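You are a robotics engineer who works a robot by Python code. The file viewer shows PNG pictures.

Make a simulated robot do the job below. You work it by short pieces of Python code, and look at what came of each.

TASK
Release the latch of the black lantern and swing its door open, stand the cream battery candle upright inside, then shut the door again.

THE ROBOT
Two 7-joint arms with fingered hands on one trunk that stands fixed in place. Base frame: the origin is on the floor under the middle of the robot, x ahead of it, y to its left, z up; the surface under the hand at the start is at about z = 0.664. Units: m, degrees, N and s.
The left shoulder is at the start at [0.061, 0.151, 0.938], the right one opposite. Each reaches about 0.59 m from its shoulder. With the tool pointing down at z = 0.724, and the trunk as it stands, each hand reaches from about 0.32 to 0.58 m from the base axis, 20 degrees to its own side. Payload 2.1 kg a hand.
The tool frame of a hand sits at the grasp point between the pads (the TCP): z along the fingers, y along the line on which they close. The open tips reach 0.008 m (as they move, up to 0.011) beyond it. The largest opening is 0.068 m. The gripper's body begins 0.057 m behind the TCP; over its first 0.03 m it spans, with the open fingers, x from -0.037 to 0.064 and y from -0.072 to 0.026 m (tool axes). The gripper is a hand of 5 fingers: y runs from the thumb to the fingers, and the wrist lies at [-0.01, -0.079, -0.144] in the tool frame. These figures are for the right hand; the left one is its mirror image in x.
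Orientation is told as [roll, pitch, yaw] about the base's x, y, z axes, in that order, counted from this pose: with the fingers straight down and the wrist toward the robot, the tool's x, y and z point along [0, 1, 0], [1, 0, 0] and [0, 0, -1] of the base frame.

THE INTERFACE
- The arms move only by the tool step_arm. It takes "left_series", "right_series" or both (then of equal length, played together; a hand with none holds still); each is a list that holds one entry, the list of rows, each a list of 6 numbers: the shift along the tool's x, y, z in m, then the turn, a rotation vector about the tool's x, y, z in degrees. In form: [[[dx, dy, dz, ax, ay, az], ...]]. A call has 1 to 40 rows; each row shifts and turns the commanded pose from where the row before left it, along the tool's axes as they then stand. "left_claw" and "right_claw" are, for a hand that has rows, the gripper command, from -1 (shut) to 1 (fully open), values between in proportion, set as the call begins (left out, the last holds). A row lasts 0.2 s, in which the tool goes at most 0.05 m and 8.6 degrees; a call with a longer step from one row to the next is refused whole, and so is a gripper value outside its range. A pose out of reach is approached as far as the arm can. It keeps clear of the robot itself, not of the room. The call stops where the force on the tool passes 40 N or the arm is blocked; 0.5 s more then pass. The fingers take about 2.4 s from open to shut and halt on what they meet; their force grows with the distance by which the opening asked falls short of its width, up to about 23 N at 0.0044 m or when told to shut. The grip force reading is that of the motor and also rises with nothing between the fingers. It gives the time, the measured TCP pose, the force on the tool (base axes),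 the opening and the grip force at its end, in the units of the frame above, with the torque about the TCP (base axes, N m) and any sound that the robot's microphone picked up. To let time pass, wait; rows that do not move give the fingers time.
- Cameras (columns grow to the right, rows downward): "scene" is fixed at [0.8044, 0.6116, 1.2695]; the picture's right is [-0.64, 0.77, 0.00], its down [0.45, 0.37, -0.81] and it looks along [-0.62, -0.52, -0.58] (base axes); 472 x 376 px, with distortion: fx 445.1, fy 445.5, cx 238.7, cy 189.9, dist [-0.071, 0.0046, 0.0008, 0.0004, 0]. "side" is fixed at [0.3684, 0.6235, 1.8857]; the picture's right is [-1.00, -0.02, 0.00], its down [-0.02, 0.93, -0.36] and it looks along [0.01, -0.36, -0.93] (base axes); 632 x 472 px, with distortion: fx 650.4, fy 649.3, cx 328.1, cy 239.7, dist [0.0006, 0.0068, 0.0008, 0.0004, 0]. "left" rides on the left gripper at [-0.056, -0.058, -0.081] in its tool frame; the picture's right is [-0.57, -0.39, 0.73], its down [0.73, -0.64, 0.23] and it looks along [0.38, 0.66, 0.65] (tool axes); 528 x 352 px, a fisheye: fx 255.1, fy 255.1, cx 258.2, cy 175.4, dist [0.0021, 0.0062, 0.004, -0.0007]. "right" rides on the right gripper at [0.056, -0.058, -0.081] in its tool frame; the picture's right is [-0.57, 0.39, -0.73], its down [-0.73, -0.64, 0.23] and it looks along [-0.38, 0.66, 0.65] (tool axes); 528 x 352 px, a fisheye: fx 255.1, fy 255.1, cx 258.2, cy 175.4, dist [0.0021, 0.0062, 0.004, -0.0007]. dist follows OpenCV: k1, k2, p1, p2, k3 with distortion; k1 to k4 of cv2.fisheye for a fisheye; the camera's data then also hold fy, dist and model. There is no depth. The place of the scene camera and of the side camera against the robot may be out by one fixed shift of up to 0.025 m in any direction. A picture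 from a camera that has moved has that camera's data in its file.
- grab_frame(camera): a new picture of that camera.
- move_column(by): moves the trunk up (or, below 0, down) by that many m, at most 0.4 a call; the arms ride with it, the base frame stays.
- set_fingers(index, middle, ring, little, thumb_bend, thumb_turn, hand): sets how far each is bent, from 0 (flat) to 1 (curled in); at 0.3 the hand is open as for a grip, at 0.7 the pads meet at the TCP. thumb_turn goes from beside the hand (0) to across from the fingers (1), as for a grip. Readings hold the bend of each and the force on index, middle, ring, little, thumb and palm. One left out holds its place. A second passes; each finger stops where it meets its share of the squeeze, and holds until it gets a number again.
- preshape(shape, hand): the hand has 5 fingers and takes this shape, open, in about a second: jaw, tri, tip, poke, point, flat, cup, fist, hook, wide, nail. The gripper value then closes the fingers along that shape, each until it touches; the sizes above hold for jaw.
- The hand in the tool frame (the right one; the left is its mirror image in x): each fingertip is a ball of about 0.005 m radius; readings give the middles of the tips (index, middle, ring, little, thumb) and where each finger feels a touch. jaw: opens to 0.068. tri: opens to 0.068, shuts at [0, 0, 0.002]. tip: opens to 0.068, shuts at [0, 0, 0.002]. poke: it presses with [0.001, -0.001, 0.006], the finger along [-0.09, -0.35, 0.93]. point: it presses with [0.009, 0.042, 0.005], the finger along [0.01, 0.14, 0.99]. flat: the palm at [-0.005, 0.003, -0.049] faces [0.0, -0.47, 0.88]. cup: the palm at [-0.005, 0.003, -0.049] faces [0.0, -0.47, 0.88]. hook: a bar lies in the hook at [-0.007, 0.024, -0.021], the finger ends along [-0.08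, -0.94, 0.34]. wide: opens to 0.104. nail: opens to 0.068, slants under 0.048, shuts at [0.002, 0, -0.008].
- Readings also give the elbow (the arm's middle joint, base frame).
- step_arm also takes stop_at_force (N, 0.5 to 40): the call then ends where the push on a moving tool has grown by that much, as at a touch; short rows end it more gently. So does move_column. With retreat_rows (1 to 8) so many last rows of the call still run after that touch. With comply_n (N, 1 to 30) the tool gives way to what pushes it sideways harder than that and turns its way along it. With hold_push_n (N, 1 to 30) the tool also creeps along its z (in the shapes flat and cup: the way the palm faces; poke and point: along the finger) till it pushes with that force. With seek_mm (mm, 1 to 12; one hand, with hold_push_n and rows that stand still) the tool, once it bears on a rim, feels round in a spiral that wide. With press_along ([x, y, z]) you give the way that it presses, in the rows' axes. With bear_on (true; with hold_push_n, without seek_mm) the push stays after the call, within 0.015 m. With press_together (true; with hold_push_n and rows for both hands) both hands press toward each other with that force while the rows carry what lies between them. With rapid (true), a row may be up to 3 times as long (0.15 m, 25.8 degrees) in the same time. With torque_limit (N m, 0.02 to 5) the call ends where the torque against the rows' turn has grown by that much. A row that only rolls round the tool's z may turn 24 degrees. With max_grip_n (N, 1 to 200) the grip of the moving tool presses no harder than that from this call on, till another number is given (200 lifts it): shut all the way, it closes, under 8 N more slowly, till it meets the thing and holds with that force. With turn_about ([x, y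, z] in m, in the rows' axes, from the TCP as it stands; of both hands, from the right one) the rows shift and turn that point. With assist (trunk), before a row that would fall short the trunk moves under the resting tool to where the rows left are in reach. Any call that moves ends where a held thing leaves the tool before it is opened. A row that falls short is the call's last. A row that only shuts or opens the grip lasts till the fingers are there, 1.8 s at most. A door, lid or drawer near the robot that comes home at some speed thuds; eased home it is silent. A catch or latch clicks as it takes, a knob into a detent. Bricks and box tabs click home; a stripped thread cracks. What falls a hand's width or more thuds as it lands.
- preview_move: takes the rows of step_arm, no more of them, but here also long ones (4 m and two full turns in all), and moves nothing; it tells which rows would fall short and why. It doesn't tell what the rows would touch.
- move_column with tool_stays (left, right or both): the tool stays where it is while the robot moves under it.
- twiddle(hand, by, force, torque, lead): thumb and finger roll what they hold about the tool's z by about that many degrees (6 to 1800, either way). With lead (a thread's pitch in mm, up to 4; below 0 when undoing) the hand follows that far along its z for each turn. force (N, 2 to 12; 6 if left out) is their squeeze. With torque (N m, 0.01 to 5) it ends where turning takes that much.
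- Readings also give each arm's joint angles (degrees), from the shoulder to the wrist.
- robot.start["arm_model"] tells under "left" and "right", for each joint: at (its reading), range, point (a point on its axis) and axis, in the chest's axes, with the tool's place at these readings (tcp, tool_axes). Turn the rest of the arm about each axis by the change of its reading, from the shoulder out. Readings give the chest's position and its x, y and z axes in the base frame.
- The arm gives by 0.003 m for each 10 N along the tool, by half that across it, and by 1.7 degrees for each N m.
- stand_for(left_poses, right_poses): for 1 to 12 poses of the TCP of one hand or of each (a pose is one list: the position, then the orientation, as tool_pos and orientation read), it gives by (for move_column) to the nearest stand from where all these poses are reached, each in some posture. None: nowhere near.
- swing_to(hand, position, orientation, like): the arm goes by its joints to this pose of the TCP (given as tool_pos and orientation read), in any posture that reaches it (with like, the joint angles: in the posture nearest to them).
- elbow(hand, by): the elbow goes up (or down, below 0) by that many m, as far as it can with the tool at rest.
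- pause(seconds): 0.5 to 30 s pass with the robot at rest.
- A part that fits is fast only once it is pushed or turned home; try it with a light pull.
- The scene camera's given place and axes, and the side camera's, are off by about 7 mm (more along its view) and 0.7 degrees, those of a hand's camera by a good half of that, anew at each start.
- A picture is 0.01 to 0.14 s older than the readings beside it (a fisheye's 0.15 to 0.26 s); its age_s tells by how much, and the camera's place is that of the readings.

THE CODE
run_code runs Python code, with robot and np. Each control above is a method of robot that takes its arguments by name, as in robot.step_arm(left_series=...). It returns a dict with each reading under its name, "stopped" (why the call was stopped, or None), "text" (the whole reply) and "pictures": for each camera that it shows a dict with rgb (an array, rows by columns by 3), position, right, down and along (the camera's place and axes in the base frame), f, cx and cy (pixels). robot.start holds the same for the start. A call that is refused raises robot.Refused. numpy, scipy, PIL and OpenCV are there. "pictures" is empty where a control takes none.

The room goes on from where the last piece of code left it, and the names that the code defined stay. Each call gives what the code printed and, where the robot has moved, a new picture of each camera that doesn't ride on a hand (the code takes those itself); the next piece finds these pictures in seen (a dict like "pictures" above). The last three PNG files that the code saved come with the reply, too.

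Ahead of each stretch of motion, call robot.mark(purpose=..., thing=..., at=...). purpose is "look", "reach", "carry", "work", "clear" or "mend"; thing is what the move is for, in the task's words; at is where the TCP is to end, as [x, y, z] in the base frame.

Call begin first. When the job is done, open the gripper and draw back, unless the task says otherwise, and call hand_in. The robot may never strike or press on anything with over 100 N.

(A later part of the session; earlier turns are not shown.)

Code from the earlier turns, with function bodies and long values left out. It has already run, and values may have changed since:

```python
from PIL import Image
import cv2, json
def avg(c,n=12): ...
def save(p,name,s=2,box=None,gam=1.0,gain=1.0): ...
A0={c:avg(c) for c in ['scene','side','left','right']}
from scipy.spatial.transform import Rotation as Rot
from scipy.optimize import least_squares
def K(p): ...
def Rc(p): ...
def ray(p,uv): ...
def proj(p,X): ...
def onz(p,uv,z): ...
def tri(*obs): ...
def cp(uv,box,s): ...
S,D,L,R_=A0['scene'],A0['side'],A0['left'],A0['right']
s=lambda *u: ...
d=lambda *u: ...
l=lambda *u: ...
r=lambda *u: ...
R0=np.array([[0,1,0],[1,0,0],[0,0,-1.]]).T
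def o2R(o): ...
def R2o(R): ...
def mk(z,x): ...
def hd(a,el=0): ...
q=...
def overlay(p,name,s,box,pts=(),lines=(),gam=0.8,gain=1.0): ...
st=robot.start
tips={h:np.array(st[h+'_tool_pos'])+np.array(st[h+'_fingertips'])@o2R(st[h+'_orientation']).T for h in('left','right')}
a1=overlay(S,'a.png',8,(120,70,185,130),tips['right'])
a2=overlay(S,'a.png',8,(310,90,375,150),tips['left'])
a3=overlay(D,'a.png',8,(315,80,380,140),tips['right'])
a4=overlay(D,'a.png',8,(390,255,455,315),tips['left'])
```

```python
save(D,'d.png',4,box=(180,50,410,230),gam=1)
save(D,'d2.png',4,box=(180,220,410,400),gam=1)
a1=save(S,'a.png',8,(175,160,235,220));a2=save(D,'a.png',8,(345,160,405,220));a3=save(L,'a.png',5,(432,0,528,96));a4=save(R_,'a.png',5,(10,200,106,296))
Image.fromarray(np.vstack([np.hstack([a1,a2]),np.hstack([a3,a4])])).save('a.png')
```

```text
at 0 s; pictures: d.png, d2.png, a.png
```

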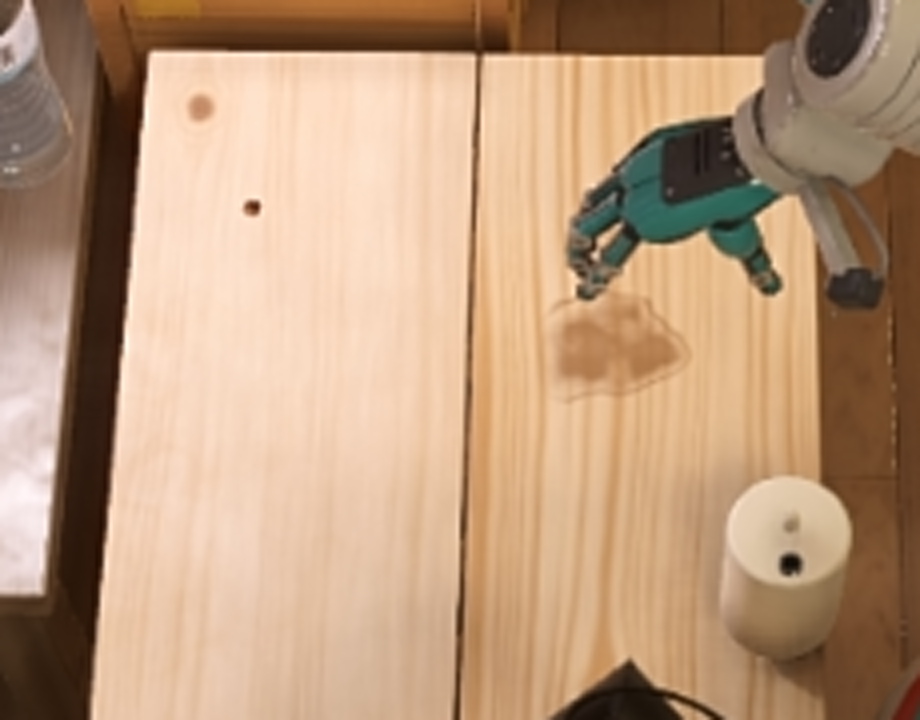

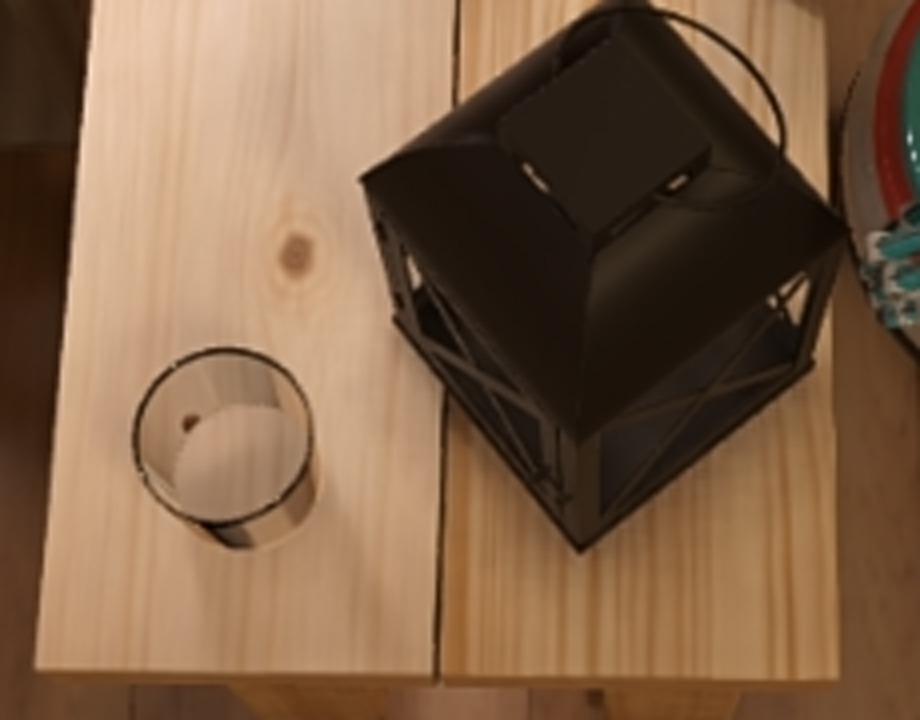

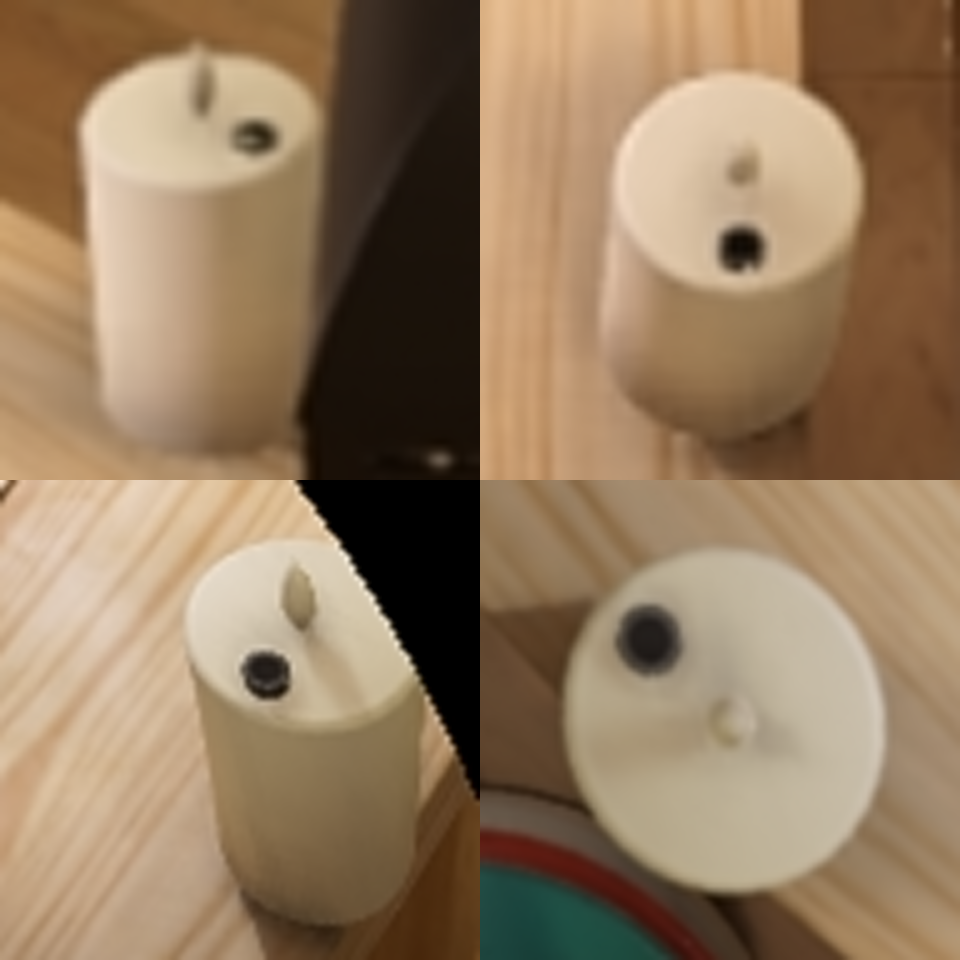

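```python
def pose(r,h): return np.array(r[h+'_tool_pos']),o2R(r[h+'_orientation'])
TP0={h:pose(st,h) for h in('left','right')}
def corr(p,e,Rt=None):
    q=dict(p);Rm=Rc(p)
    q['position']=p['position']+(Rm@e[:3])
    Rm=Rm@Rot.from_rotvec(e[3:6]).as_matrix()
    q['right'],q['down'],q['along']=Rm.T
    return q
s3=lambda *u:('scene',cp(u,(0,0),3)); s8=lambda *u:('scene',cp(u,(205,200),8)); d6=lambda *u:('side',cp(u,(255,205),6)); l5=lambda *u:('left',cp(u,(240,0),5)); r2=lambda *u:('right',cp(u,(0,0),2)); l2=lambda *u:('left',cp(u,(0,0),2)); r6=lambda *u:('right',cp(u,(0,0),6))
da=lambda *u:('side',cp(u,(180,50),4)); db=lambda *u:('side',cp(u,(180,220),4))
known=[(tips['right'][0],('scene',cp((173,365),(120,70),8))),(tips['right'][4],('scene',cp((428,250),(120,70),8))),(tips['right'][1],('scene',cp((138,358),(120,70),8))),
(tips['left'][0],('scene',cp((630-520,345),(310,90),8))),(tips['left'][1],('scene',cp((678-520,373),(310,90),8))),(tips['left'][2],('scene',cp((732-520,378),(310,90),8))),(tips['left'][3],('scene',cp((797-520,327),(310,90),8))),
(tips['right'][0],('side',cp((93,820-480),(315,80),8))),(tips['right'][4],('side',cp((460,810-480),(315,80),8))),(tips['left'][3],('side',cp((620-520,835-480),(390,255),8)))]
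tab={'h1':[s3(69,679),da(252,207),r2(525,424)],'h2':[s3(354,529),r2(405,648)],'k1':[s3(535,967),db(296,254),r6(617,269)],'k2':[s3(595,741),r6(376,884),l5(900,405)],'h3':[db(190,424),r6(599,18),s3(587,1120)],
'c1':[s3(1103,876),db(839,678),l2(676,545)],'g1':[s3(925,1091),db(438,677)],'g2':[s3(151,546),da(479,54)]}
free={'btn':[('scene',cp((254,135),(175,160),8)),('side',cp((741-480,248),(345,160),8)),('left',cp((266,673-480),(432,0),5)),('right',cp((649-480,638-480),(10,200),5))]}
# lantern: local n (door normal), t (toward latch, ccw)
lan=[((1,-1,'e'),[s8(60,98),d6(93,358)]),((1,1,'e'),[s8(902,110),d6(418,755)]),((-1,1,'e'),[d6(826,436),l5(418,775)]),((-1,-1,'e'),[d6(496,63),l5(487,30)]),
((1,-1,'b'),[s8(83,918),d6(140,572),r6(411,222)]),((1,1,'b'),[s8(787,932),d6(421,920),l5(395,968)]),((-1,1,'b'),[d6(773,640),l5(830,1003)]),((-1,-1,'b'),[l5(853,520),r6(216,765)]),
((1,-1,'t'),[s3(737,423),d6(297,268)]),((1,1,'t'),[s3(864,424),d6(438,442),l2(333,160)]),((-1,1,'t'),[s3(856,366),d6(617,305)]),((-1,-1,'t'),[s3(738,364),d6(474,143)])]
names=['scene','side','left','right']
def unpack(x):
    sh=x[:3];cams={}
    for i,n in enumerate(names):
        c=corr(A0[n],x[3+6*i:9+6*i])
        if i<2:c['position']=c['position']+sh
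        cams[n]=c
    return cams
def res(x):
    cams=unpack(x);r=[x[:3]/0.015]
    for i in range(4):
        e=x[3+6*i:9+6*i];k=1 if i<2 else .55
        r+= [e[:3]/(np.array([.004,.004,.006])*k),e[3:]/np.radians(.45*k)]
    cx,cy,yaw,zt,we,wb,wt,ze,ztop=x[27:36];r.append([(zt-0.664)/0.002])
    for X,(c,uv) in known: r.append((proj(cams[c],X)[0]-uv)/1.0)
    n=hd(yaw);t=hd(yaw+90)
    for (a,b,k),ob in lan:
        w,z={'e':(we,ze),'b':(wb,zt),'t':(wt,ztop)}[k];X=np.array([cx,cy,z])+w*(a*n+b*t)
        for c,uv in ob:r.append((proj(cams[c],X)[0]-uv)/0.8)
    j=36
    for k,ob in tab.items():
        X=np.r_[x[j:j+2],zt];j+=2
        for c,uv in ob:r.append((proj(cams[c],X)[0]-uv)/0.5)
    for k,ob in free.items():
        X=x[j:j+3];j+=3
        for c,uv in ob:r.append((proj(cams[c],X)[0]-uv)/0.5)
    return np.concatenate(r)
x0=np.r_[np.zeros(27),.37,.3,40,.664,.07,.07,.026,.876,.97,np.concatenate([onz(A0[o[0][0]],o[0][1],.68)[:2] for o in tab.values()]),.285,.09,.75]
sol=least_squares(res,x0,loss='soft_l1',x_scale='jac');x=sol.x
print(x[:3],x[3:27].reshape(4,6),x[27:36],x[36:-3].reshape(-1,2),x[-3:],sep='\n');print(np.round(res(x),1))
cov=np.linalg.inv(sol.jac.T@sol.jac);print(np.sqrt(np.diag(cov))[27:36])
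C0=unpack(x);XC=x.copy()
T=lambda *ob:tri(*[(C0[c],uv) for c,uv in ob])
print('pivot',T(s8(738,540),d6(360,800)),'tip',T(s8(825,525),d6(398,850)))
print('glass rim c',T(s3(667,1000),db(223,436)))
ct=T(('scene',cp((201,121),(175,160),8)),('side',cp((739-480,181),(345,160),8)),('right',cp((725-480,720-480),(10,200),5)));print('candle',ct)
print(np.linalg.norm(onz(C0['right'],cp((565-480,720-480),(10,200),5),ct[0][2])-onz(C0['right'],cp((886-480,720-480),(10,200),5),ct[0][2])),np.linalg.norm(onz(C0['side'],cp((614-480,181),(345,160),8),ct[0][2])-onz(C0['side'],cp((864-480,181),(345,160),8),ct[0][2])))
```

```text
[ 0.0025  0.0064 -0.0186]
[[ 0.0006  0.002   0.0015 -0.0015  0.0006 -0.0152]
 [-0.0001 -0.0007 -0.0019 -0.0032 -0.0001  0.005 ]
 [-0.0014 -0.0013 -0.0016 -0.0049  0.0024  0.0018]
 [ 0.0025  0.0018 -0.0077  0.0014  0.0063 -0.0075]]
[ 0.373   0.3019 39.5254  0.6639  0.0701  0.0715  0.0278  0.8765  0.9627]
[[ 0.569  -0.1524]
 [ 0.3286 -0.1528]
 [ 0.5221  0.2585]
 [ 0.376   0.1591]
 [ 0.5679  0.3426]
 [ 0.2639  0.4574]
 [ 0.4475  0.4579]
 [ 0.4483 -0.2531]]
[0.287  0.0994 0.7533]
[ 0.2  0.4 -1.2  0.1  0.5  0.2 -0.2  0.1 -1.9 -0.  -0.2 -0.3 -0.4 -0.   0.6 -0.6 -0.6 -0.5 -1.1  0.6  0.4  1.1  0.8 -2.3  0.3  1.5 -1.7 -0.1  0.   0.5 -0.4
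 -0.6  0.2  0.1  0.7  0.1  0.4 -0.5 -0.2 -0.5 -0.1  0.3 -0.1 -0.1 -0.9 -0.8  0.4 -0.3  0.1  0.  -0.5  0.5 -0.7  0.7 -0.4  1.   0.1  0.1 -0.  -1.7 -0.1 -0.6
 -0.1 -0.  -0.9  0.8  0.2  0.5 -1.5  4.7 -0.7  0.8 -0.1  0.6  3.4  0.6 -0.   0.2 -0.2  0.8  0.3  1.3  0.1  0.4 -0.2 -0.4  0.6  0.9  0.3  0.2  0.5 -0.5  0.1
  0.4 -0.1 -0.  -0.1 -0.1 -0.4 -0.2  0.1 -0.2  0.4 -0.7 -0.3  0.2  0.5 -0.2  0.3 -0.1  0.2 -0.1  0.3  0.1  0.4  0.2  0.7  0.1  0.1  0.3 -0.2 -0.3  0.4 -0.5
  0.1 -0.4  0.  -0.7  0.  -0.1 -0.5 -1.2  0.   0.2 -0.8  0.2  1.6 -0.1 -0.9 -1.4 -0.4  0.1  0.4  0.2  0.1  0.6  0.2 -0.3 -0.2 -0.3 -0.2  0.1]
[0.001  0.0009 0.2589 0.0014 0.0004 0.0005 0.0003 0.0012 0.0011]
pivot (array([0.3992, 0.3902, 0.782 ]), array([0.0002, 0.0002])) tip (array([0.3886, 0.4034, 0.7855]), array([0.0018, 0.0018]))
glass rim c (array([0.5388, 0.3691, 0.7517]), array([0.0001, 0.0001]))
candle (array([0.2868, 0.0804, 0.7497]), array([0.0001, 0.0004, 0.0003]))
0.05934697247438872 0.05964022042225602
at 0 s; pictures: none, as the robot has not moved
```

```python
AM=robot.start['arm_model']['left']
AX=np.array(AM['axis']);AX/=np.linalg.norm(AX,axis=1)[:,None];PT=np.array(AM['point']);Q0=np.array(AM['at']);RG=np.array(AM['range'])
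cur=robot.start
def chest(r): return np.array(r['chest position']),np.array(r['chest axes']).T
def fk(q,ch):
    R=np.eye(3);t=np.zeros(3);pts=[];axs=[]
    Rs=Rot.from_rotvec(AX*np.radians(q-Q0)[:,None]).as_matrix()
    for i in range(7):
        pts.append(R@PT[i]+t);axs.append(R@AX[i])
        t=t+R@(PT[i]-Rs[i]@PT[i]);R=R@Rs[i]
    p=R@np.array(AM['tcp'])+t;Rt=R@np.array(AM['tool_axes']).T
    return ch[0]+ch[1]@p,ch[1]@Rt,ch[0]+np.array(pts)@ch[1].T,np.array(axs)@ch[1].T
def ik(p,R,q,ch,it=60):
    q=np.array(q,float)
    for _ in range(it):
        a,B,pts,axs=fk(q,ch);e=np.r_[p-a,0.2*Rot.from_matrix(R@B.T).as_rotvec()]
        J=np.r_[np.cross(axs,a-pts).T,0.2*axs.T]
        u=(q-RG.mean(1))/(np.ptp(RG,axis=1)/2);g=-0.1*u**7
        Ji=J.T@np.linalg.inv(J@J.T+1e-5*np.eye(6));dq=Ji@e+(np.eye(7)-Ji@J)@g
        dq*=min(1,0.2/max(abs(dq).max(),1e-9));q=np.clip(q+np.degrees(dq),RG[:,0]+1,RG[:,1]-1)
        if np.linalg.norm(e)<2e-4 and _>4:break
    return q,np.linalg.norm(e)
ch=chest(cur);print(fk(Q0,ch)[:3])
LC=np.array([0.373,0.302,0]);Y0=39.5
q=Q0
for y in np.arange(40,171,15):
    q,e=ik(LC+[0,0,.957],o2R([0,0,y]),q,ch);print(y,q.round(),round(e,4),fk(q,ch)[2][3], robot.stand_for(left_poses=[[.373,.302,.96,0,0,float(y)]])['by'])
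def rows_from(p,R,poses):
    rows=[]
    for p2,R2 in poses:
        rows.append([float(v) for v in np.r_[R.T@(p2-p),Rot.from_matrix(R.T@R2).as_rotvec(degrees=True)]]);p,R=p2,R2
    return rows
p,R=pose(cur,'left')
ps=[(np.array([.26,.33,1.0]),o2R([0,0,10])),(LC+[0,0,1.0],o2R([0,0,Y0])),(LC+[0,0,.957],o2R([0,0,Y0]))]+[(LC+[0,0,.96],o2R([0,0,y])) for y in range(50,171,10)]
print(robot.preview_move(left_series=[rows_from(p,R,ps)])['text'])
```

```text
(array([0.2262, 0.3369, 0.9332]), array([[ 0.0007,  0.9999,  0.0026],
       [ 1.    , -0.0007,  0.0028],
       [ 0.0028,  0.0026, -1.    ]]), array([[0.0607, 0.092 , 0.9383],
       [0.0608, 0.1512, 0.9384],
       [0.0452, 0.2137, 0.9259],
       [0.0233, 0.3668, 0.9166],
       [0.0641, 0.3771, 0.9718],
       [0.1466, 0.3465, 1.0768],
       [0.1798, 0.3466, 1.033 ]]))
40 [ -46.  113.   90.   98.   72. -105.   62.] 0.0001 [0.1516 0.3422 0.9984] 0.0
55 [ -40.  118.   80.   96.   72. -109.   77.] 0.0 [0.1595 0.3327 1.0136] 0.0
70 [ -35.  124.   70.   91.   75. -112.   91.] 0.0001 [0.1676 0.3196 1.031 ] 0.0
85 [ -30.  131.   57.   85.   83. -113.  104.] 0.0001 [0.1748 0.3011 1.0518] 0.1
100 [ -28.  140.   47.   76.   93. -113.  114.] 0.0 [0.1848 0.2789 1.0674] 0.1
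115 [ -29.  146.   36.   65.  104. -114.  121.] 0.01 [0.1959 0.2609 1.0726] 0.1
130 [ -33.  146.   32.   53.  111. -114.  128.] 0.0407 [0.2064 0.2622 1.0601] 0.1
145 [ -39.  146.   27.   40.  119. -114.  134.] 0.0743 [0.2173 0.2638 1.044 ] None
160 [ -47.  146.   21.   21.  125. -114.  138.] 0.1163 [0.2298 0.2657 1.0199] None
left hand would fall short: row 11, 12, 13, 14, 15, 16 (row 11: joint 2, 6 at its end (1 is at the shoulder); short by 0.002 m and 5.0 degrees; no clear posture reaches the last pose from here; it does with the tool turned by [-5.0, -30.0, 0.0] degrees about the base axes; with assist the robot looks for a place from which the rows are in reach)
left fingertips at the last pose, as now bent (base frame): [[0.335, 0.313, 0.959], [0.332, 0.302, 0.958], [0.33, 0.291, 0.961], [0.331, 0.281, 0.973], [0.41, 0.296, 0.96]]
at 0 s; pictures: scene, side
```

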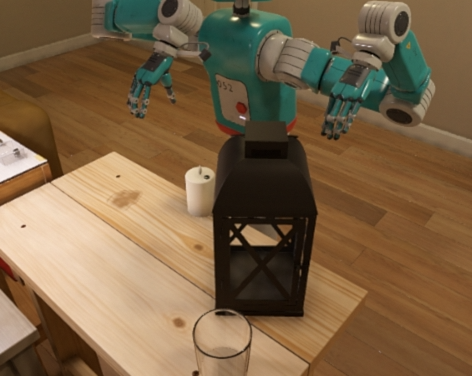

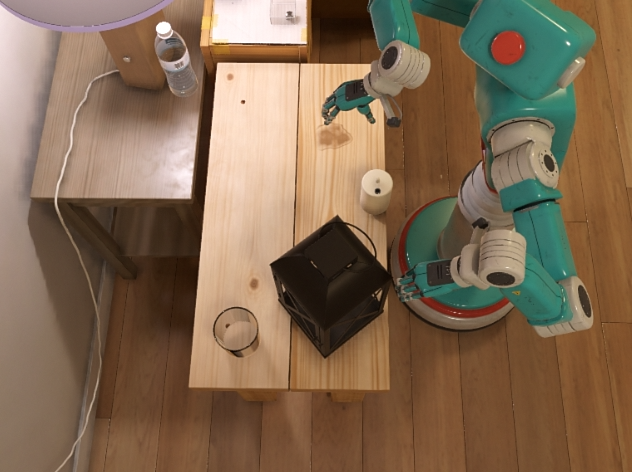

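```python
for tilt in (-20,-30,-45):
    q=Q0;print('tilt',tilt,o2R([tilt,0,0])[:,2])
    for y in np.arange(40,171,15):
        q,e=ik(LC+[0,0,.96],o2R([tilt,0,y]),q,ch);print(y,q.round(),round(e,4),fk(q,ch)[2][3],fk(q,ch)[2][5])
for psi in (115,130,150):
    n=hd(psi);t=hd(psi+90);kn=LC+0.082*n+0.051*t+[0,0,.783]
    print('psi',psi,kn);q=Q0
    for roll in range(-180,181,45):
        # roll 0: fingers above, thumb below; positive = ccw seen from outside
        Rr=Rot.from_rotvec(n*np.radians(roll)).as_matrix()@mk(-n,-t)
        best=min([ik(kn,Rr,s0,ch) for s0 in (q,Q0,[0,30,0,90,0,0,0],[0,30,0,90,90,-60,-90],[0,30,0,90,90,-60,90])],key=lambda a:round(a[1],3));q=best[0]
        print(roll,Rr[:,1].round(1),q.round(),round(best[1],4),fk(q,ch)[2][3],fk(q,ch)[2][5])
    q,e=ik(LC+[0,0,.74],mk(hd(psi+180,-10),[0,0,-1]),Q0,ch);print('insert',q.round(),round(e,4),fk(q,ch)[2][3],fk(q,ch)[2][5])
for h in (270,285,300,315):
    q,e=ik(np.array([.287,.08,.73]),mk(hd(h,-10),[0,0,-1]),q,ch);print('pick',h,q.round(),round(e,4),fk(q,ch)[2][3],fk(q,ch)[2][5],robot.stand_for(left_poses=[[.287,.08,.73,*R2o(mk(hd(h,-10),[0,0,-1]))]])['by'])
```

```text
tilt -20 [ 0.     -0.342  -0.9397]
40 [-45. 102.  92. 103.  79. -91.  69.] 0.0 [0.1185 0.3595 0.9784] [0.2747 0.2959 1.0918]
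55 [-41. 105.  85. 106.  73. -97.  86.] 0.0 [0.1263 0.355  0.9886] [0.2796 0.2707 1.0918]
70 [ -37.  111.   79.  106.   70. -105.  102.] 0.0 [0.1375 0.3468 1.0029] [0.2909 0.2476 1.0918]
85 [ -33.  117.   71.  103.   72. -110.  118.] 0.0 [0.1498 0.3345 1.0209] [0.3078 0.2282 1.0918]
100 [ -28.  125.   61.   97.   78. -113.  132.] 0.0001 [0.161  0.3168 1.0426] [0.3291 0.2139 1.0918]
115 [ -25.  135.   48.   89.   88. -113.  144.] 0.0001 [0.1713 0.2919 1.0661] [0.3535 0.2055 1.0918]
130 [ -25.  144.   39.   79.   98. -113.  153.] 0.0 [0.1859 0.2652 1.0786] [0.3791 0.2037 1.0918]
145 [ -29.  146.   33.   66.  108. -114.  159.] 0.032 [0.1976 0.2618 1.0702] [0.3991 0.2409 1.0855]
160 [ -35.  146.   29.   52.  116. -114.  165.] 0.0678 [0.2099 0.2633 1.0546] [0.4107 0.2865 1.0756]
tilt -30 [ 0.    -0.5   -0.866]
40 [-45.  96.  91. 106.  81. -82.  72.] 0.0001 [0.1006 0.3656 0.9661] [0.2606 0.3127 1.0796]
55 [-41.  99.  86. 111.  73. -90.  91.] 0.0 [0.1077 0.3631 0.9737] [0.2616 0.2833 1.0796]
70 [-37. 104.  81. 113.  67. -99. 108.] 0.0 [0.1208 0.357  0.9871] [0.2703 0.2551 1.0796]
85 [ -34.  111.   74.  112.   66. -107.  124.] 0.0 [0.1368 0.3464 1.0052] [0.2859 0.2301 1.0796]
100 [ -31.  119.   66.  107.   70. -113.  140.] 0.0 [0.1524 0.3303 1.0271] [0.3075 0.21   1.0796]
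115 [ -25.  130.   51.   99.   80. -113.  154.] 0.0001 [0.1634 0.3051 1.0572] [0.3335 0.1962 1.0797]
130 [ -24.  141.   42.   89.   91. -113.  164.] 0.0001 [0.1786 0.2764 1.0754] [0.3622 0.1896 1.0797]
145 [ -27.  146.   35.   76.  102. -114.  170.] 0.0221 [0.1923 0.2614 1.0758] [0.3893 0.2119 1.0765]
160 [ -32.  146.   29.   63.  111. -114.  171.] 0.0611 [0.2037 0.2632 1.0623] [0.4068 0.2593 1.067 ]
tilt -45 [ 0.     -0.7071 -0.7071]
40 [-44.  88.  87. 110.  85. -68.  75.] 0.0 [0.0744 0.3705 0.9464] [0.2424 0.3343 1.0547]
55 [-40.  89.  84. 118.  71. -76.  97.] 0.0 [0.0793 0.37   0.95  ] [0.2385 0.2995 1.0547]
70 [-38.  94.  80. 123.  61. -88. 117.] 0.0 [0.0944 0.3671 0.9626] [0.2438 0.2647 1.0547]
85 [ -36.  102.   76.  124.   57. -101.  134.] 0.0 [0.1164 0.3593 0.9824] [0.2578 0.2326 1.0547]
100 [ -34.  112.   70.  120.   58. -111.  150.] 0.0 [0.1403 0.3447 1.006 ] [0.2797 0.2051 1.0547]
115 [ -25.  125.   53.  113.   69. -113.  167.] 0.0 [0.1556 0.3184 1.0452] [0.3079 0.1843 1.0547]
130 [ -20.  141.   37.  102.   84. -109.  171.] 0.0315 [0.1692 0.2777 1.0818] [0.3403 0.1715 1.0548]
145 [ -25.  146.   34.   89.   94. -113.  171.] 0.0548 [0.1871 0.2616 1.0805] [0.3727 0.1832 1.0542]
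160 [ -29.  146.   29.   77.  105. -114.  171.] 0.0904 [0.1973 0.2633 1.0692] [0.3963 0.228  1.0483]
psi 115 [0.2921 0.3548 0.783 ]
-180 [-0. -0. -1.] [-53.  83.  47.  69. 147. -82.  75.] 0.0 [0.0619 0.3702 0.9194] [0.2224 0.4809 0.8622]
-135 [-0.6 -0.3 -0.7] [  75.   60.  -45.    6.  107. -114.   96.] 0.0759 [0.1824 0.3305 0.9011] [0.2728 0.5069 0.8566]
-90 [-0.9 -0.4  0. ] [ 70.  58. -32.   4. -56. 114. -24.] 0.1527 [0.1816 0.3288 0.8917] [0.2648 0.5037 0.8303]
-45 [-0.6 -0.3  0.7] [ 40.  55. -18.  24. -12. 110.  44.] 0.1354 [0.1457 0.3268 0.8369] [0.2569 0.4765 0.7563]
0 [0. 0. 1.] [ 30.  52.  -9.  24.   1. 110.  84.] 0.0632 [0.1304 0.3207 0.8169] [0.2287 0.4677 0.7168]
45 [0.6 0.3 0.7] [  0.  60.  -4.  50.  15.  90. 108.] 0.0 [0.0661 0.3402 0.8261] [0.1869 0.4644 0.72  ]
90 [0.9 0.4 0. ] [-56.  74.  29.  79.  27.  61. 135.] 0.0 [0.0256 0.3646 0.8986] [0.1596 0.4517 0.7731]
135 [ 0.6  0.3 -0.7] [-33.  59.  46.  85. 132. -65.  47.] 0.0 [0.0058 0.3472 0.8552] [0.1742 0.4585 0.832 ]
180 [ 0.  0. -1.] [-38.  81.  37.  69. 142. -84.  78.] 0.0 [0.0595 0.3692 0.9099] [0.2224 0.4809 0.8622]
insert [  0.  47.  16.  79. 132. -46.  -6.] 0.0 [0.0589 0.3153 0.792 ] [0.2406 0.3984 0.7553]
psi 130 [0.2812 0.332  0.783 ]
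-180 [-0. -0. -1.] [-48.  62.  56.  96. 127. -69. 101.] 0.0 [-0.0036  0.3538  0.8823] [0.1812 0.4359 0.8622]
-135 [-0.5 -0.5 -0.7] [-43.  84.  33.  70. 156. -93. 117.] 0.0 [0.0663 0.3698 0.9159] [0.2263 0.4737 0.846 ]
-90 [-0.8 -0.6  0. ] [ 49.  67. -54.  27. -16. 114. -29.] 0.0735 [0.1374 0.3444 0.8667] [0.2471 0.4992 0.794 ]
-45 [-0.5 -0.5  0.7] [ 47.  53. -31.   4.  -9. 114.  27.] 0.101 [0.1627 0.3178 0.8375] [0.2252 0.4832 0.7373]
0 [0. 0. 1.] [  18.   31.   50.   50.  140. -111.  -88.] 0.0 [0.0988 0.2812 0.7652] [0.1963 0.4486 0.7038]
45 [0.5 0.5 0.7] [ -2.  20.  53.  82. 138. -75. -45.] 0.0 [0.0342 0.246  0.7418] [0.1512 0.4107 0.72  ]
90 [0.8 0.6 0. ] [-25.  27.  49. 104. 129. -46.   6.] 0.0 [-0.0329  0.2673  0.7768] [0.1281 0.3913 0.7731]
135 [ 0.5  0.5 -0.7] [-52.  49.  54. 110. 126. -40.  60.] 0.0001 [-0.0462  0.3286  0.8647] [0.1405 0.4017 0.832 ]
180 [ 0.  0. -1.] [-56.  64.  59.  96. 132. -66.  98.] 0.0001 [-0.0031  0.3572  0.8958] [0.1813 0.4358 0.8622]
insert [ -8.  38.  24.  95. 114. -29.  10.] 0.0001 [0.0296 0.2925 0.7728] [0.2201 0.3609 0.7553]
psi 150 [0.2765 0.2988 0.783 ]
-180 [-0. -0. -1.] [-47.  44.  57. 125. 102. -55. 134.] 0.0 [-0.0512  0.3189  0.8506] [0.147  0.3622 0.8622]
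-135 [-0.4 -0.6 -0.7] [-41.  55.  51. 103. 132. -73. 149.] 0.0 [-0.0135  0.3419  0.8579] [0.1764 0.4132 0.846 ]
-90 [-0.5 -0.9  0. ] [-29.  62.  30.  83. 160. -88. 165.] 0.0 [0.0194 0.3496 0.853 ] [0.1915 0.4394 0.7929]
-45 [-0.4 -0.6  0.7] [   9.   24.   53.   76.  133. -108. -128.] 0.0 [0.0701 0.257  0.7459] [0.1834 0.4253 0.734 ]
0 [0. 0. 1.] [  2.  11.  54.  86. 141. -85. -94.] 0.0 [0.0432 0.2126 0.728 ] [0.1568 0.3793 0.7038]
45 [0.4 0.6 0.7] [-11.   1.  51. 108. 137. -52. -54.] 0.0 [-0.0051  0.1745  0.7299] [0.1274 0.3283 0.72  ]
90 [0.5 0.9 0. ] [-39.  20.  37. 128. 131.  -7.  -2.] 0.0 [-0.0796  0.2385  0.7934] [0.1123 0.3021 0.7731]
135 [ 0.4  0.6 -0.7] [-33.  21.  51. 136.  69. -47. 106.] 0.0 [-0.0643  0.2461  0.7844] [0.1204 0.3162 0.832 ]
180 [ 0.  0. -1.] [-31.  36.  56. 125.  93. -70. 137.] 0.0 [-0.0365  0.2963  0.8049] [0.147  0.3622 0.8622]
insert [-10.  23.  25. 110.  48. -18.  65.] 0.0 [0.0148 0.2467 0.7457] [0.2092 0.3051 0.7552]
pick 270 [ 12.  69. -48. 120.  35.  16.  93.] 0.0 [0.0801 0.3481 0.8423] [0.2078 0.2234 0.7452] 0.0
pick 285 [-18.  48. -16. 129.  46.  -1.  68.] 0.0 [0.0091 0.3077 0.7928] [0.1734 0.198  0.7452] 0.0
pick 300 [-28.  20.  -6. 134.  34. -12.  61.] 0.0 [-0.0474  0.2228  0.7608] [0.1467 0.1645 0.7452] 0.0
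pick 315 [-33.  -3.  -6. 135.  21. -11.  56.] 0.0 [-0.0724  0.1367  0.764 ] [0.1296 0.1254 0.7452] 0.0
at 0 s; pictures: scene, side
```

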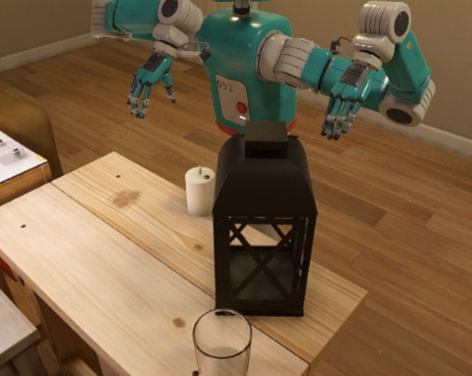

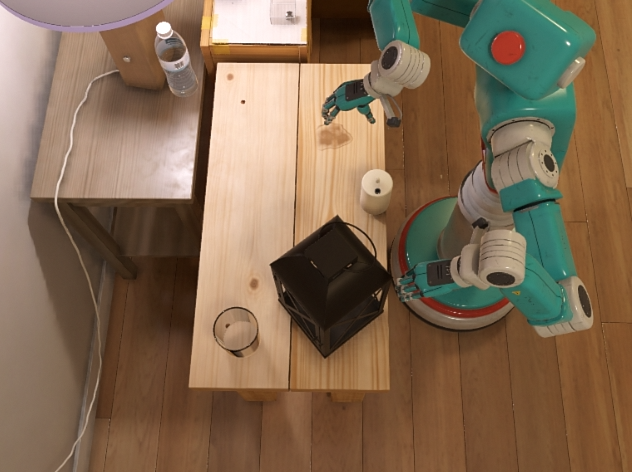

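```python
def boxl(c,yaw,w,z0,z1):
    n=hd(yaw);t=hd(yaw+90);cs=[c+w*(a*n+b*t) for a,b in((1,1),(1,-1),(-1,-1),(-1,1))];ls=[]
    for i in range(4):
        ls+=[(cs[i]+[0,0,z0],cs[i]+[0,0,z1]),(cs[i]+[0,0,z0],cs[i-1]+[0,0,z0]),(cs[i]+[0,0,z1],cs[i-1]+[0,0,z1])]
    return ls
save(L,'l.png',6,box=(155,0,325,125),gam=0.8,gain=2.5)
overlay(C0['left'],'l2.png',4,(155,0,430,215),lines=boxl(LC,Y0,.0278,.937,.9627)+boxl(LC,Y0,.07,.664,.8765))
for tilt,y0,y1 in((-20,Y0,141),(-25,Y0,141),(0,Y0-90,80)):
    ps=[(np.array([.26,.33,1.0]),o2R([tilt/2,0,y0/3])),(LC+[0,0,1.0],o2R([tilt,0,y0])),(LC+[0,0,.957],o2R([tilt,0,y0]))]+[(LC+[0,0,.96],o2R([tilt,0,y])) for y in np.arange(y0+5,y1,5)]
    print(len(ps),robot.preview_move(left_series=[rows_from(p,R,ps)])['text'])
```

```text
23 every row is in reach
left fingertips at the last pose, as now bent (base frame): [[0.346, 0.33, 0.961], [0.339, 0.324, 0.956], [0.331, 0.315, 0.955], [0.324, 0.303, 0.963], [0.402, 0.277, 0.96]]
23 every row is in reach
left fingertips at the last pose, as now bent (base frame): [[0.346, 0.331, 0.961], [0.339, 0.324, 0.955], [0.332, 0.315, 0.953], [0.324, 0.303, 0.96], [0.402, 0.277, 0.96]]
29 every row is in reach
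left fingertips at the last pose, as now bent (base frame): [[0.383, 0.339, 0.959], [0.372, 0.342, 0.958], [0.361, 0.344, 0.961], [0.351, 0.344, 0.973], [0.365, 0.264, 0.96]]
at 0 s; pictures: scene, side, l.png, l2.png
```

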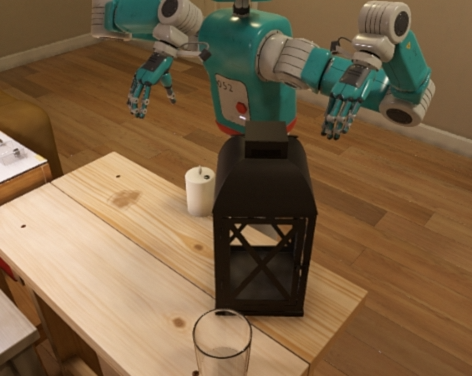

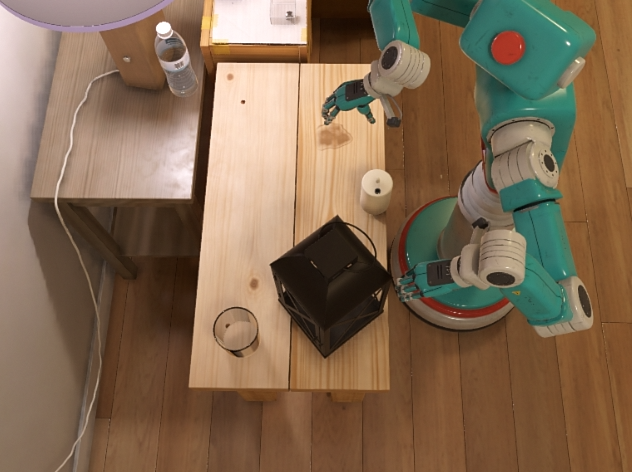

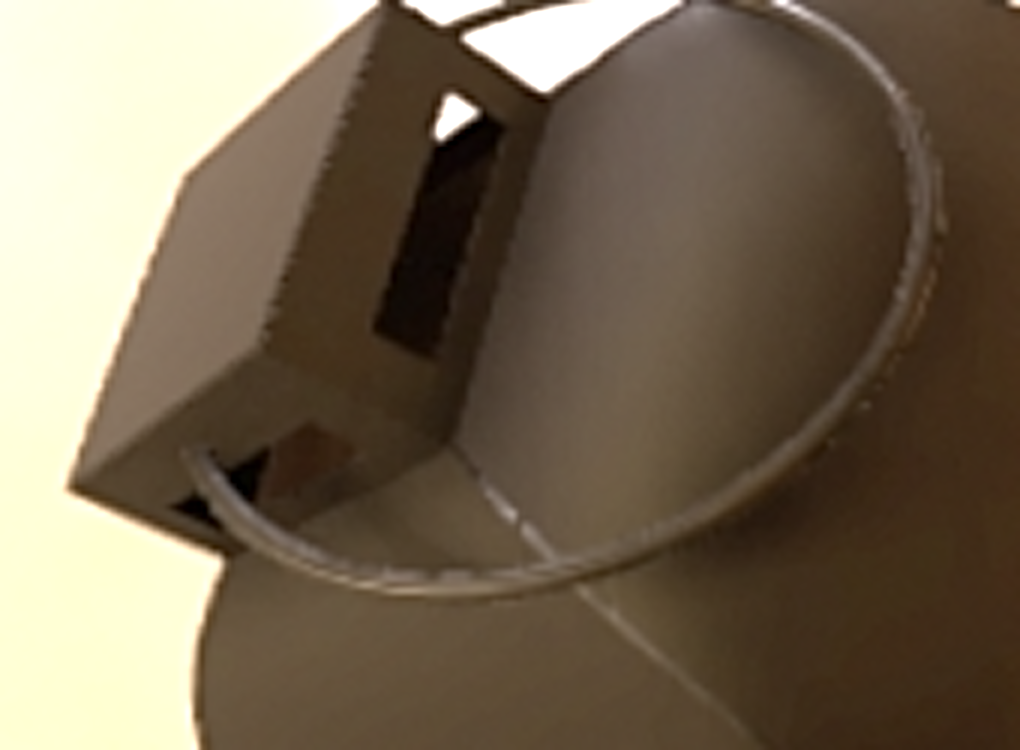

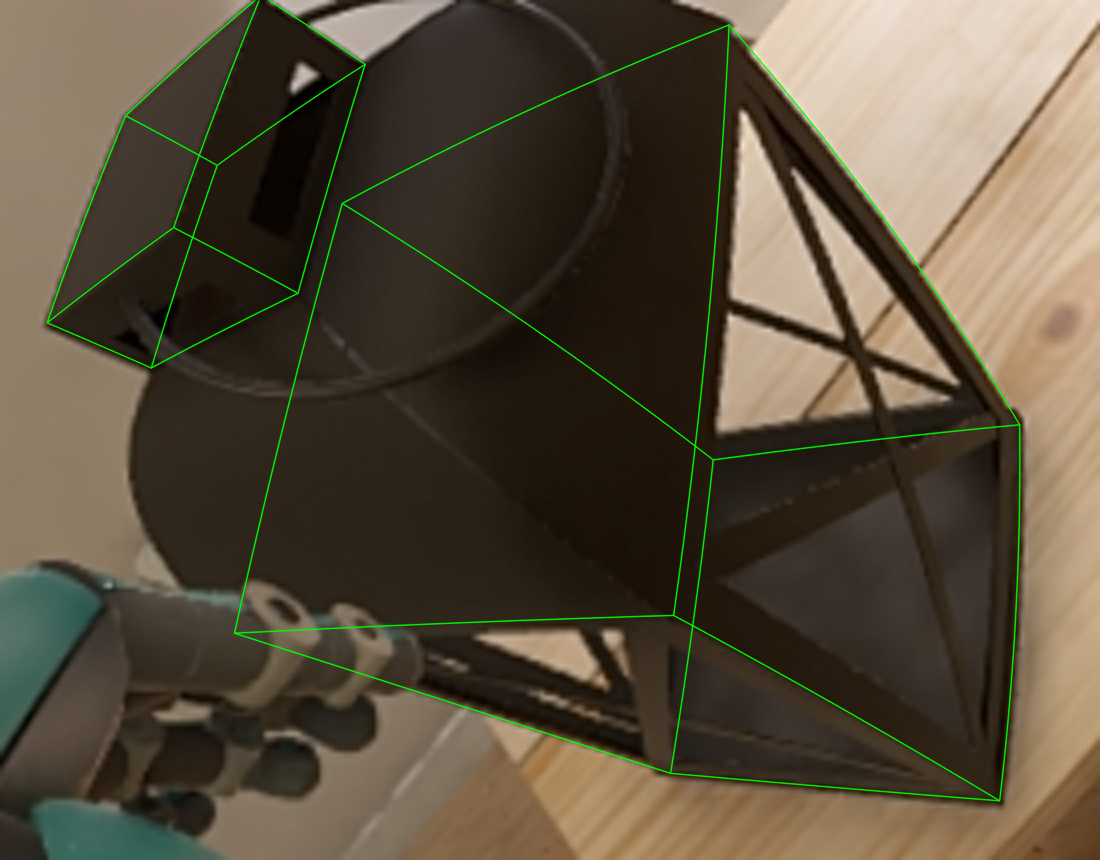

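```python
from scipy.interpolate import CubicSpline
from scipy.spatial.transform import Slerp, RotationSpline
from math import comb
def show(r,h='left'):
    print('t',r['clock'],'stop',r['stopped'],'pos',r[h+'_tool_pos'],'ori',r[h+'_orientation'],'F',r[h+'_contact_force'],'T',r[h+'_ft_torque'],'w',r[h+'_width'],'grip',r[h+'_finger_force'],'ff',r[h+'_finger forces'],'q',r[h+'_joint angles'])
    for ln in r['text'].split('\n'):
        k=ln.split(':')[0]
        if k not in robot.start: print('  >',ln)
def bez(P,u):
    n=len(P)-1;return sum(comb(n,i)*(1-u)**(n-i)*u**i*np.array(P[i],float) for i in range(n+1))
def sample(f,vmax=0.03,wmax=7.5,ease=True):
    us=np.linspace(0,1,301);ps=[f(u) for u in us]
    ds=[max(np.linalg.norm(b[0]-a[0])/vmax,np.degrees(Rot.from_matrix(a[1].T@b[1]).magnitude())/wmax)+1e-9 for a,b in zip(ps,ps[1:])]
    s=np.r_[0,np.cumsum(ds)];n=max(1,int(np.ceil(s[-1]+(1.2 if ease else 0))))
    w=np.ones(n)
    if ease and n>2:w[0]=.5;w[-1]=.4;w[-2]=min(w[-2],.9)
    return [f(u) for u in np.interp(np.cumsum(w)/w.sum()*s[-1],s,us)]
def slerp(R1,R2,u): return R1@Rot.from_rotvec(Rot.from_matrix(R1.T@R2).as_rotvec()*u).as_matrix()
CMD={'left':pose(cur,'left'),'right':pose(cur,'right')}
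def go(poses,claw=None,h='left',frm=None,**kw):
    global cur
    p,R=frm if frm is not None else CMD[h]
    a={h+'_series':[rows_from(p,R,poses)]}
    if claw is not None:a[h+'_claw']=float(claw)
    cur=robot.step_arm(**a,**kw);show(cur,h)
    m=pose(cur,h);print('  err',(m[0]-poses[-1][0]),Rot.from_matrix(m[1]@poses[-1][1].T).as_rotvec(degrees=True).round(2))
    CMD[h]=m if cur['stopped'] else poses[-1]
    return cur
def prev(poses,h='left',frm=None):
    p,R=frm if frm is not None else CMD[h]
    t=robot.preview_move(**{h+'_series':[rows_from(p,R,poses)]})['text'].split('\n')[0];print(len(poses),t);return t.startswith('every')
def cam(c,n=6):
    p=avg(c,n);i=names.index(c);q=corr(p,XC[3+6*i:9+6*i]);q['raw']=p;q['rd']={k:v for k,v in cur.items() if k!='pictures'}
    if i<2:q['position']=q['position']+XC[:3]
    return q
Z=np.array([0,0,1.])
p,R=CMD['left'];Rg=o2R([-20,0,Y0]);pre=LC+Z*.98
ps=sample(lambda u:(bez([p,p+[.01,0,.075],LC+[-.015,0.003,1.02],pre],u),slerp(R,Rg,min(1,u*1.15))),0.025)
if prev(ps):
    robot.mark(purpose='reach',thing='black lantern',at=[.373,.302,.954])
    go(ps,claw=1)
    L1=cam('left');S1=cam('scene');D1=cam('side')
    overlay(L1,'l.png',2,(0,0,528,352),lines=boxl(LC,Y0,.0278,.937,.9627),gam=.7,gain=1.2)
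    print(cur['chest position'])
```

```text
9 every row is in reach
t 2.9 stop None pos [0.3727, 0.3024, 0.9814] ori [-20.1, -0.1, 39.3] F [-0.5, -0.4, 0.2] T [0.0, 0.02, 0.03] w 0.0676 grip 0.0 ff [0.1, 0.0, 0.1, 0.0, 0.1, 0.1] q [-45.2, 104.5, 97.2, 100.1, 79.6, -95.3, 66.4]
  > left joints allow a turn about the tool's z of: [120.0, -90.0]
  err [-0.0003  0.0004  0.0014] [-0.01 -0.14 -0.2 ]
[0.0456, 0.002, 0.9403]
at 3 s; pictures: scene, side, l.png
```

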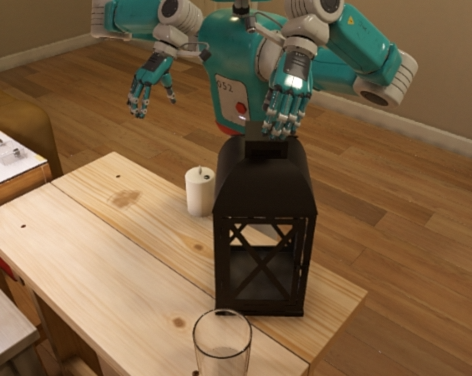

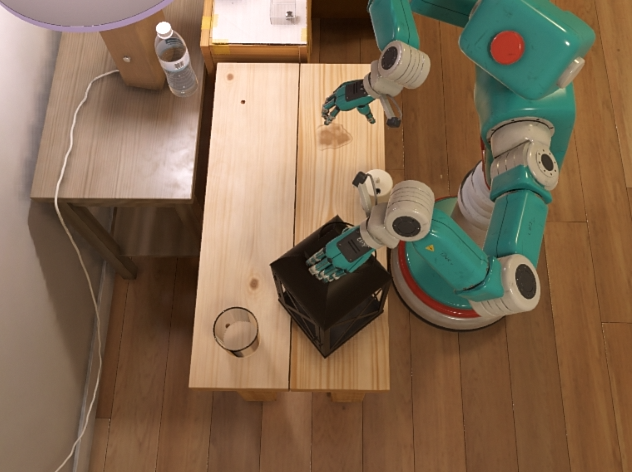

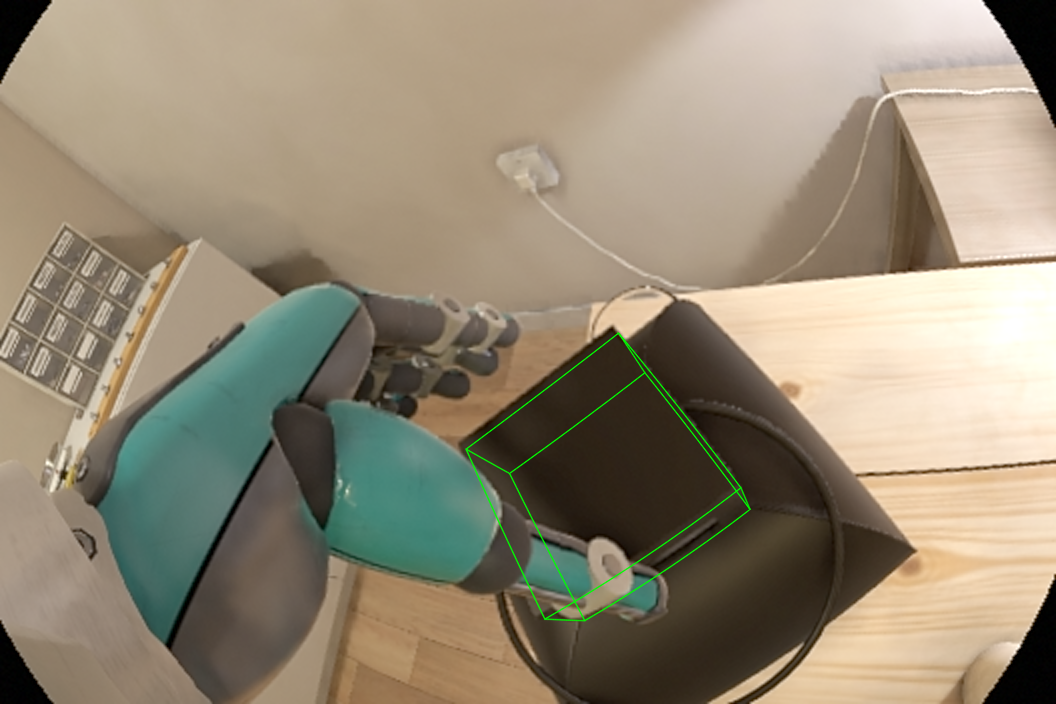

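```python
def line(p2,R2=None,v=0.02,w=7.5,h='left',ease=True):
    p,R=CMD[h];R2=R if R2 is None else R2;p2=np.array(p2,float)
    return sample(lambda u:(p+(p2-p)*u,slerp(R,R2,u)),v,w,ease)
G=LC+0.0012*hd(Y0)+Z*.9525
go(line(G,v=.012),stop_at_force=6)
if not cur['stopped']:
    go([CMD['left']],claw=-1)
    print(cur['left_fingertips'])
L2=cam('left')
overlay(L2,'l.png',2,(0,0,528,352),lines=boxl(LC,Y0,.0278,.937,.9627),gam=.7,gain=1.2)
```

```text
t 4.5 stop None pos [0.3726, 0.3036, 0.9533] ori [-20.1, -0.1, 39.3] F [0.8, 0.6, 0.5] T [0.04, 0.0, 0.01] w 0.0677 grip 0.1 ff [0.0, 0.1, 0.0, 0.0, 0.1, 0.1] q [-47.9, 100.4, 94.4, 105.5, 78.4, -90.4, 68.6]
  > left joints allow a turn about the tool's z of: [130.0, -100.0]
  err [-0.0013  0.0008  0.0008] [-0.01 -0.14 -0.2 ]
t 5.8 stop None pos [0.3721, 0.3034, 0.9532] ori [-20.1, -0.1, 39.3] F [-1.5, 0.4, 0.4] T [0.11, -0.05, -0.02] w 0.0531 grip 22.6 ff [12.3, 6.3, 3.6, 2.0, 24.9, 0.0] q [-47.9, 100.3, 94.4, 105.6, 78.4, -90.3, 68.6]
  > left_mean force: [0.1, 0.09, -0.17]
  > left_touch: [[-0.0038, 0.0293, 0.0025], [0.0066, 0.0286, 0.0031], [0.0182, 0.0291, 0.0001], [0.026, 0.0295, -0.0082], [0.0004, -0.028, 0.0017]]
  > right_mean force: [0.13, 0.24, 0.1]
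  > left joints allow a turn about the tool's z of: [130.0, -100.0]
  err [-0.0018  0.0006  0.0007] [-0.01 -0.14 -0.2 ]
[[-0.0032, 0.0315, 0.0036], [0.007, 0.0309, 0.0038], [0.018, 0.0304, 0.0001], [0.029, 0.0295, -0.009], [-0.0005, -0.0294, 0.0019]]
at 6 s; pictures: scene, side, l.png
```

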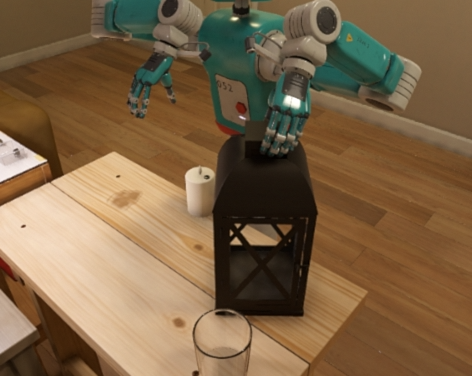

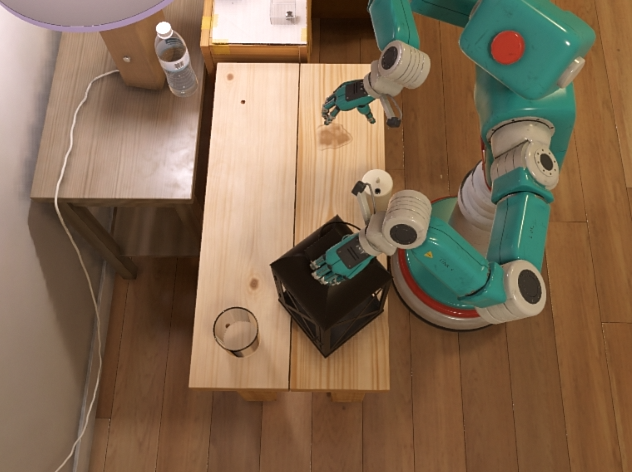

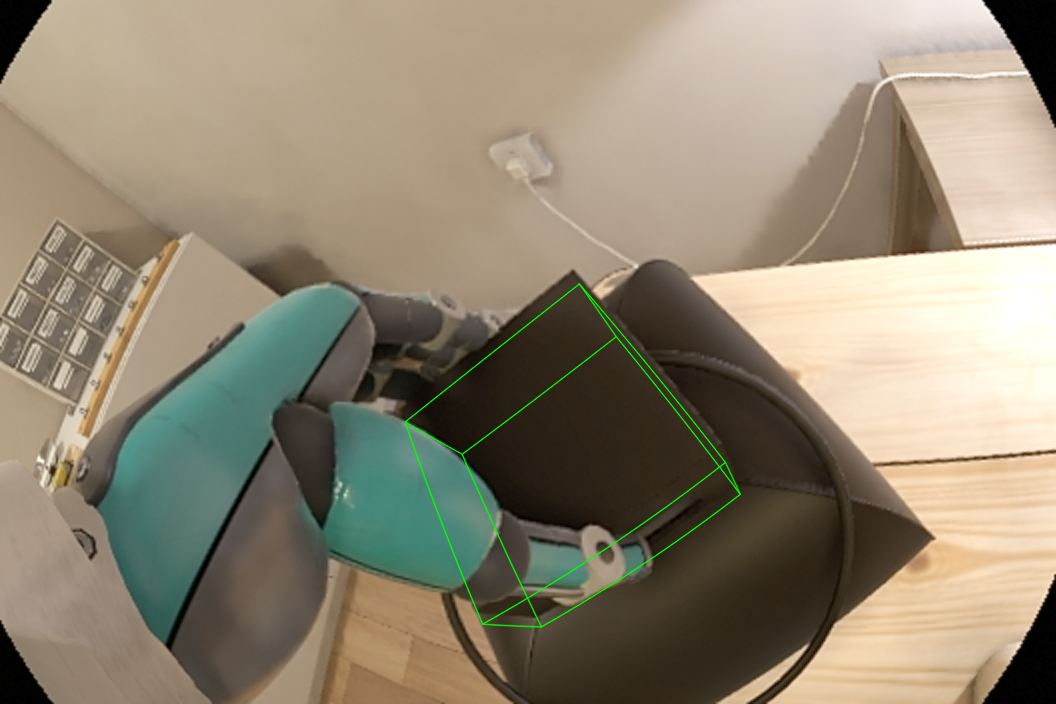

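```python
robot.mark(purpose='carry',thing='black lantern',at=[.373,.303,.953])
ps=line(G+Z*.008,v=.004)
go(ps+[ps[-1]]*2,stop_at_force=21)
L3=cam('left');S3=cam('scene')
overlay(L3,'l.png',2,(0,0,528,352),lines=boxl(LC,Y0,.0278,.937,.9627),gam=.7,gain=1.2)
a=overlay(S3,'s.png',4,(200,100,330,330),lines=boxl(LC,Y0,.0715,.664,.8765),gam=.7,gain=1.2)
```

```text
t 7.3 stop None pos [0.374, 0.3038, 0.9625] ori [-20.2, 0.1, 39.4] F [-0.1, 0.5, -7.1] T [-0.05, 0.01, -0.01] w 0.0526 grip 22.8 ff [13.0, 6.9, 4.1, 3.0, 24.6, 0.0] q [-46.4, 101.5, 94.9, 104.0, 79.0, -92.0, 68.0]
  > left_mean force: [-0.15, 0.2, -6.99]
  > left_touch: [[-0.0037, 0.0294, 0.0028], [0.0086, 0.0298, 0.003], [0.0192, 0.0287, -0.0006], [0.0273, 0.0275, -0.0065], [0.0013, -0.0273, 0.0013]]
  > right_mean force: [-0.07, 0.11, 0.27]
  > left joints allow a turn about the tool's z of: [130.0, -100.0]
  err [0.0001 0.001  0.002 ] [-0.22 -0.05 -0.1 ]
at 7 s; pictures: scene, side, l.png, s.png
```

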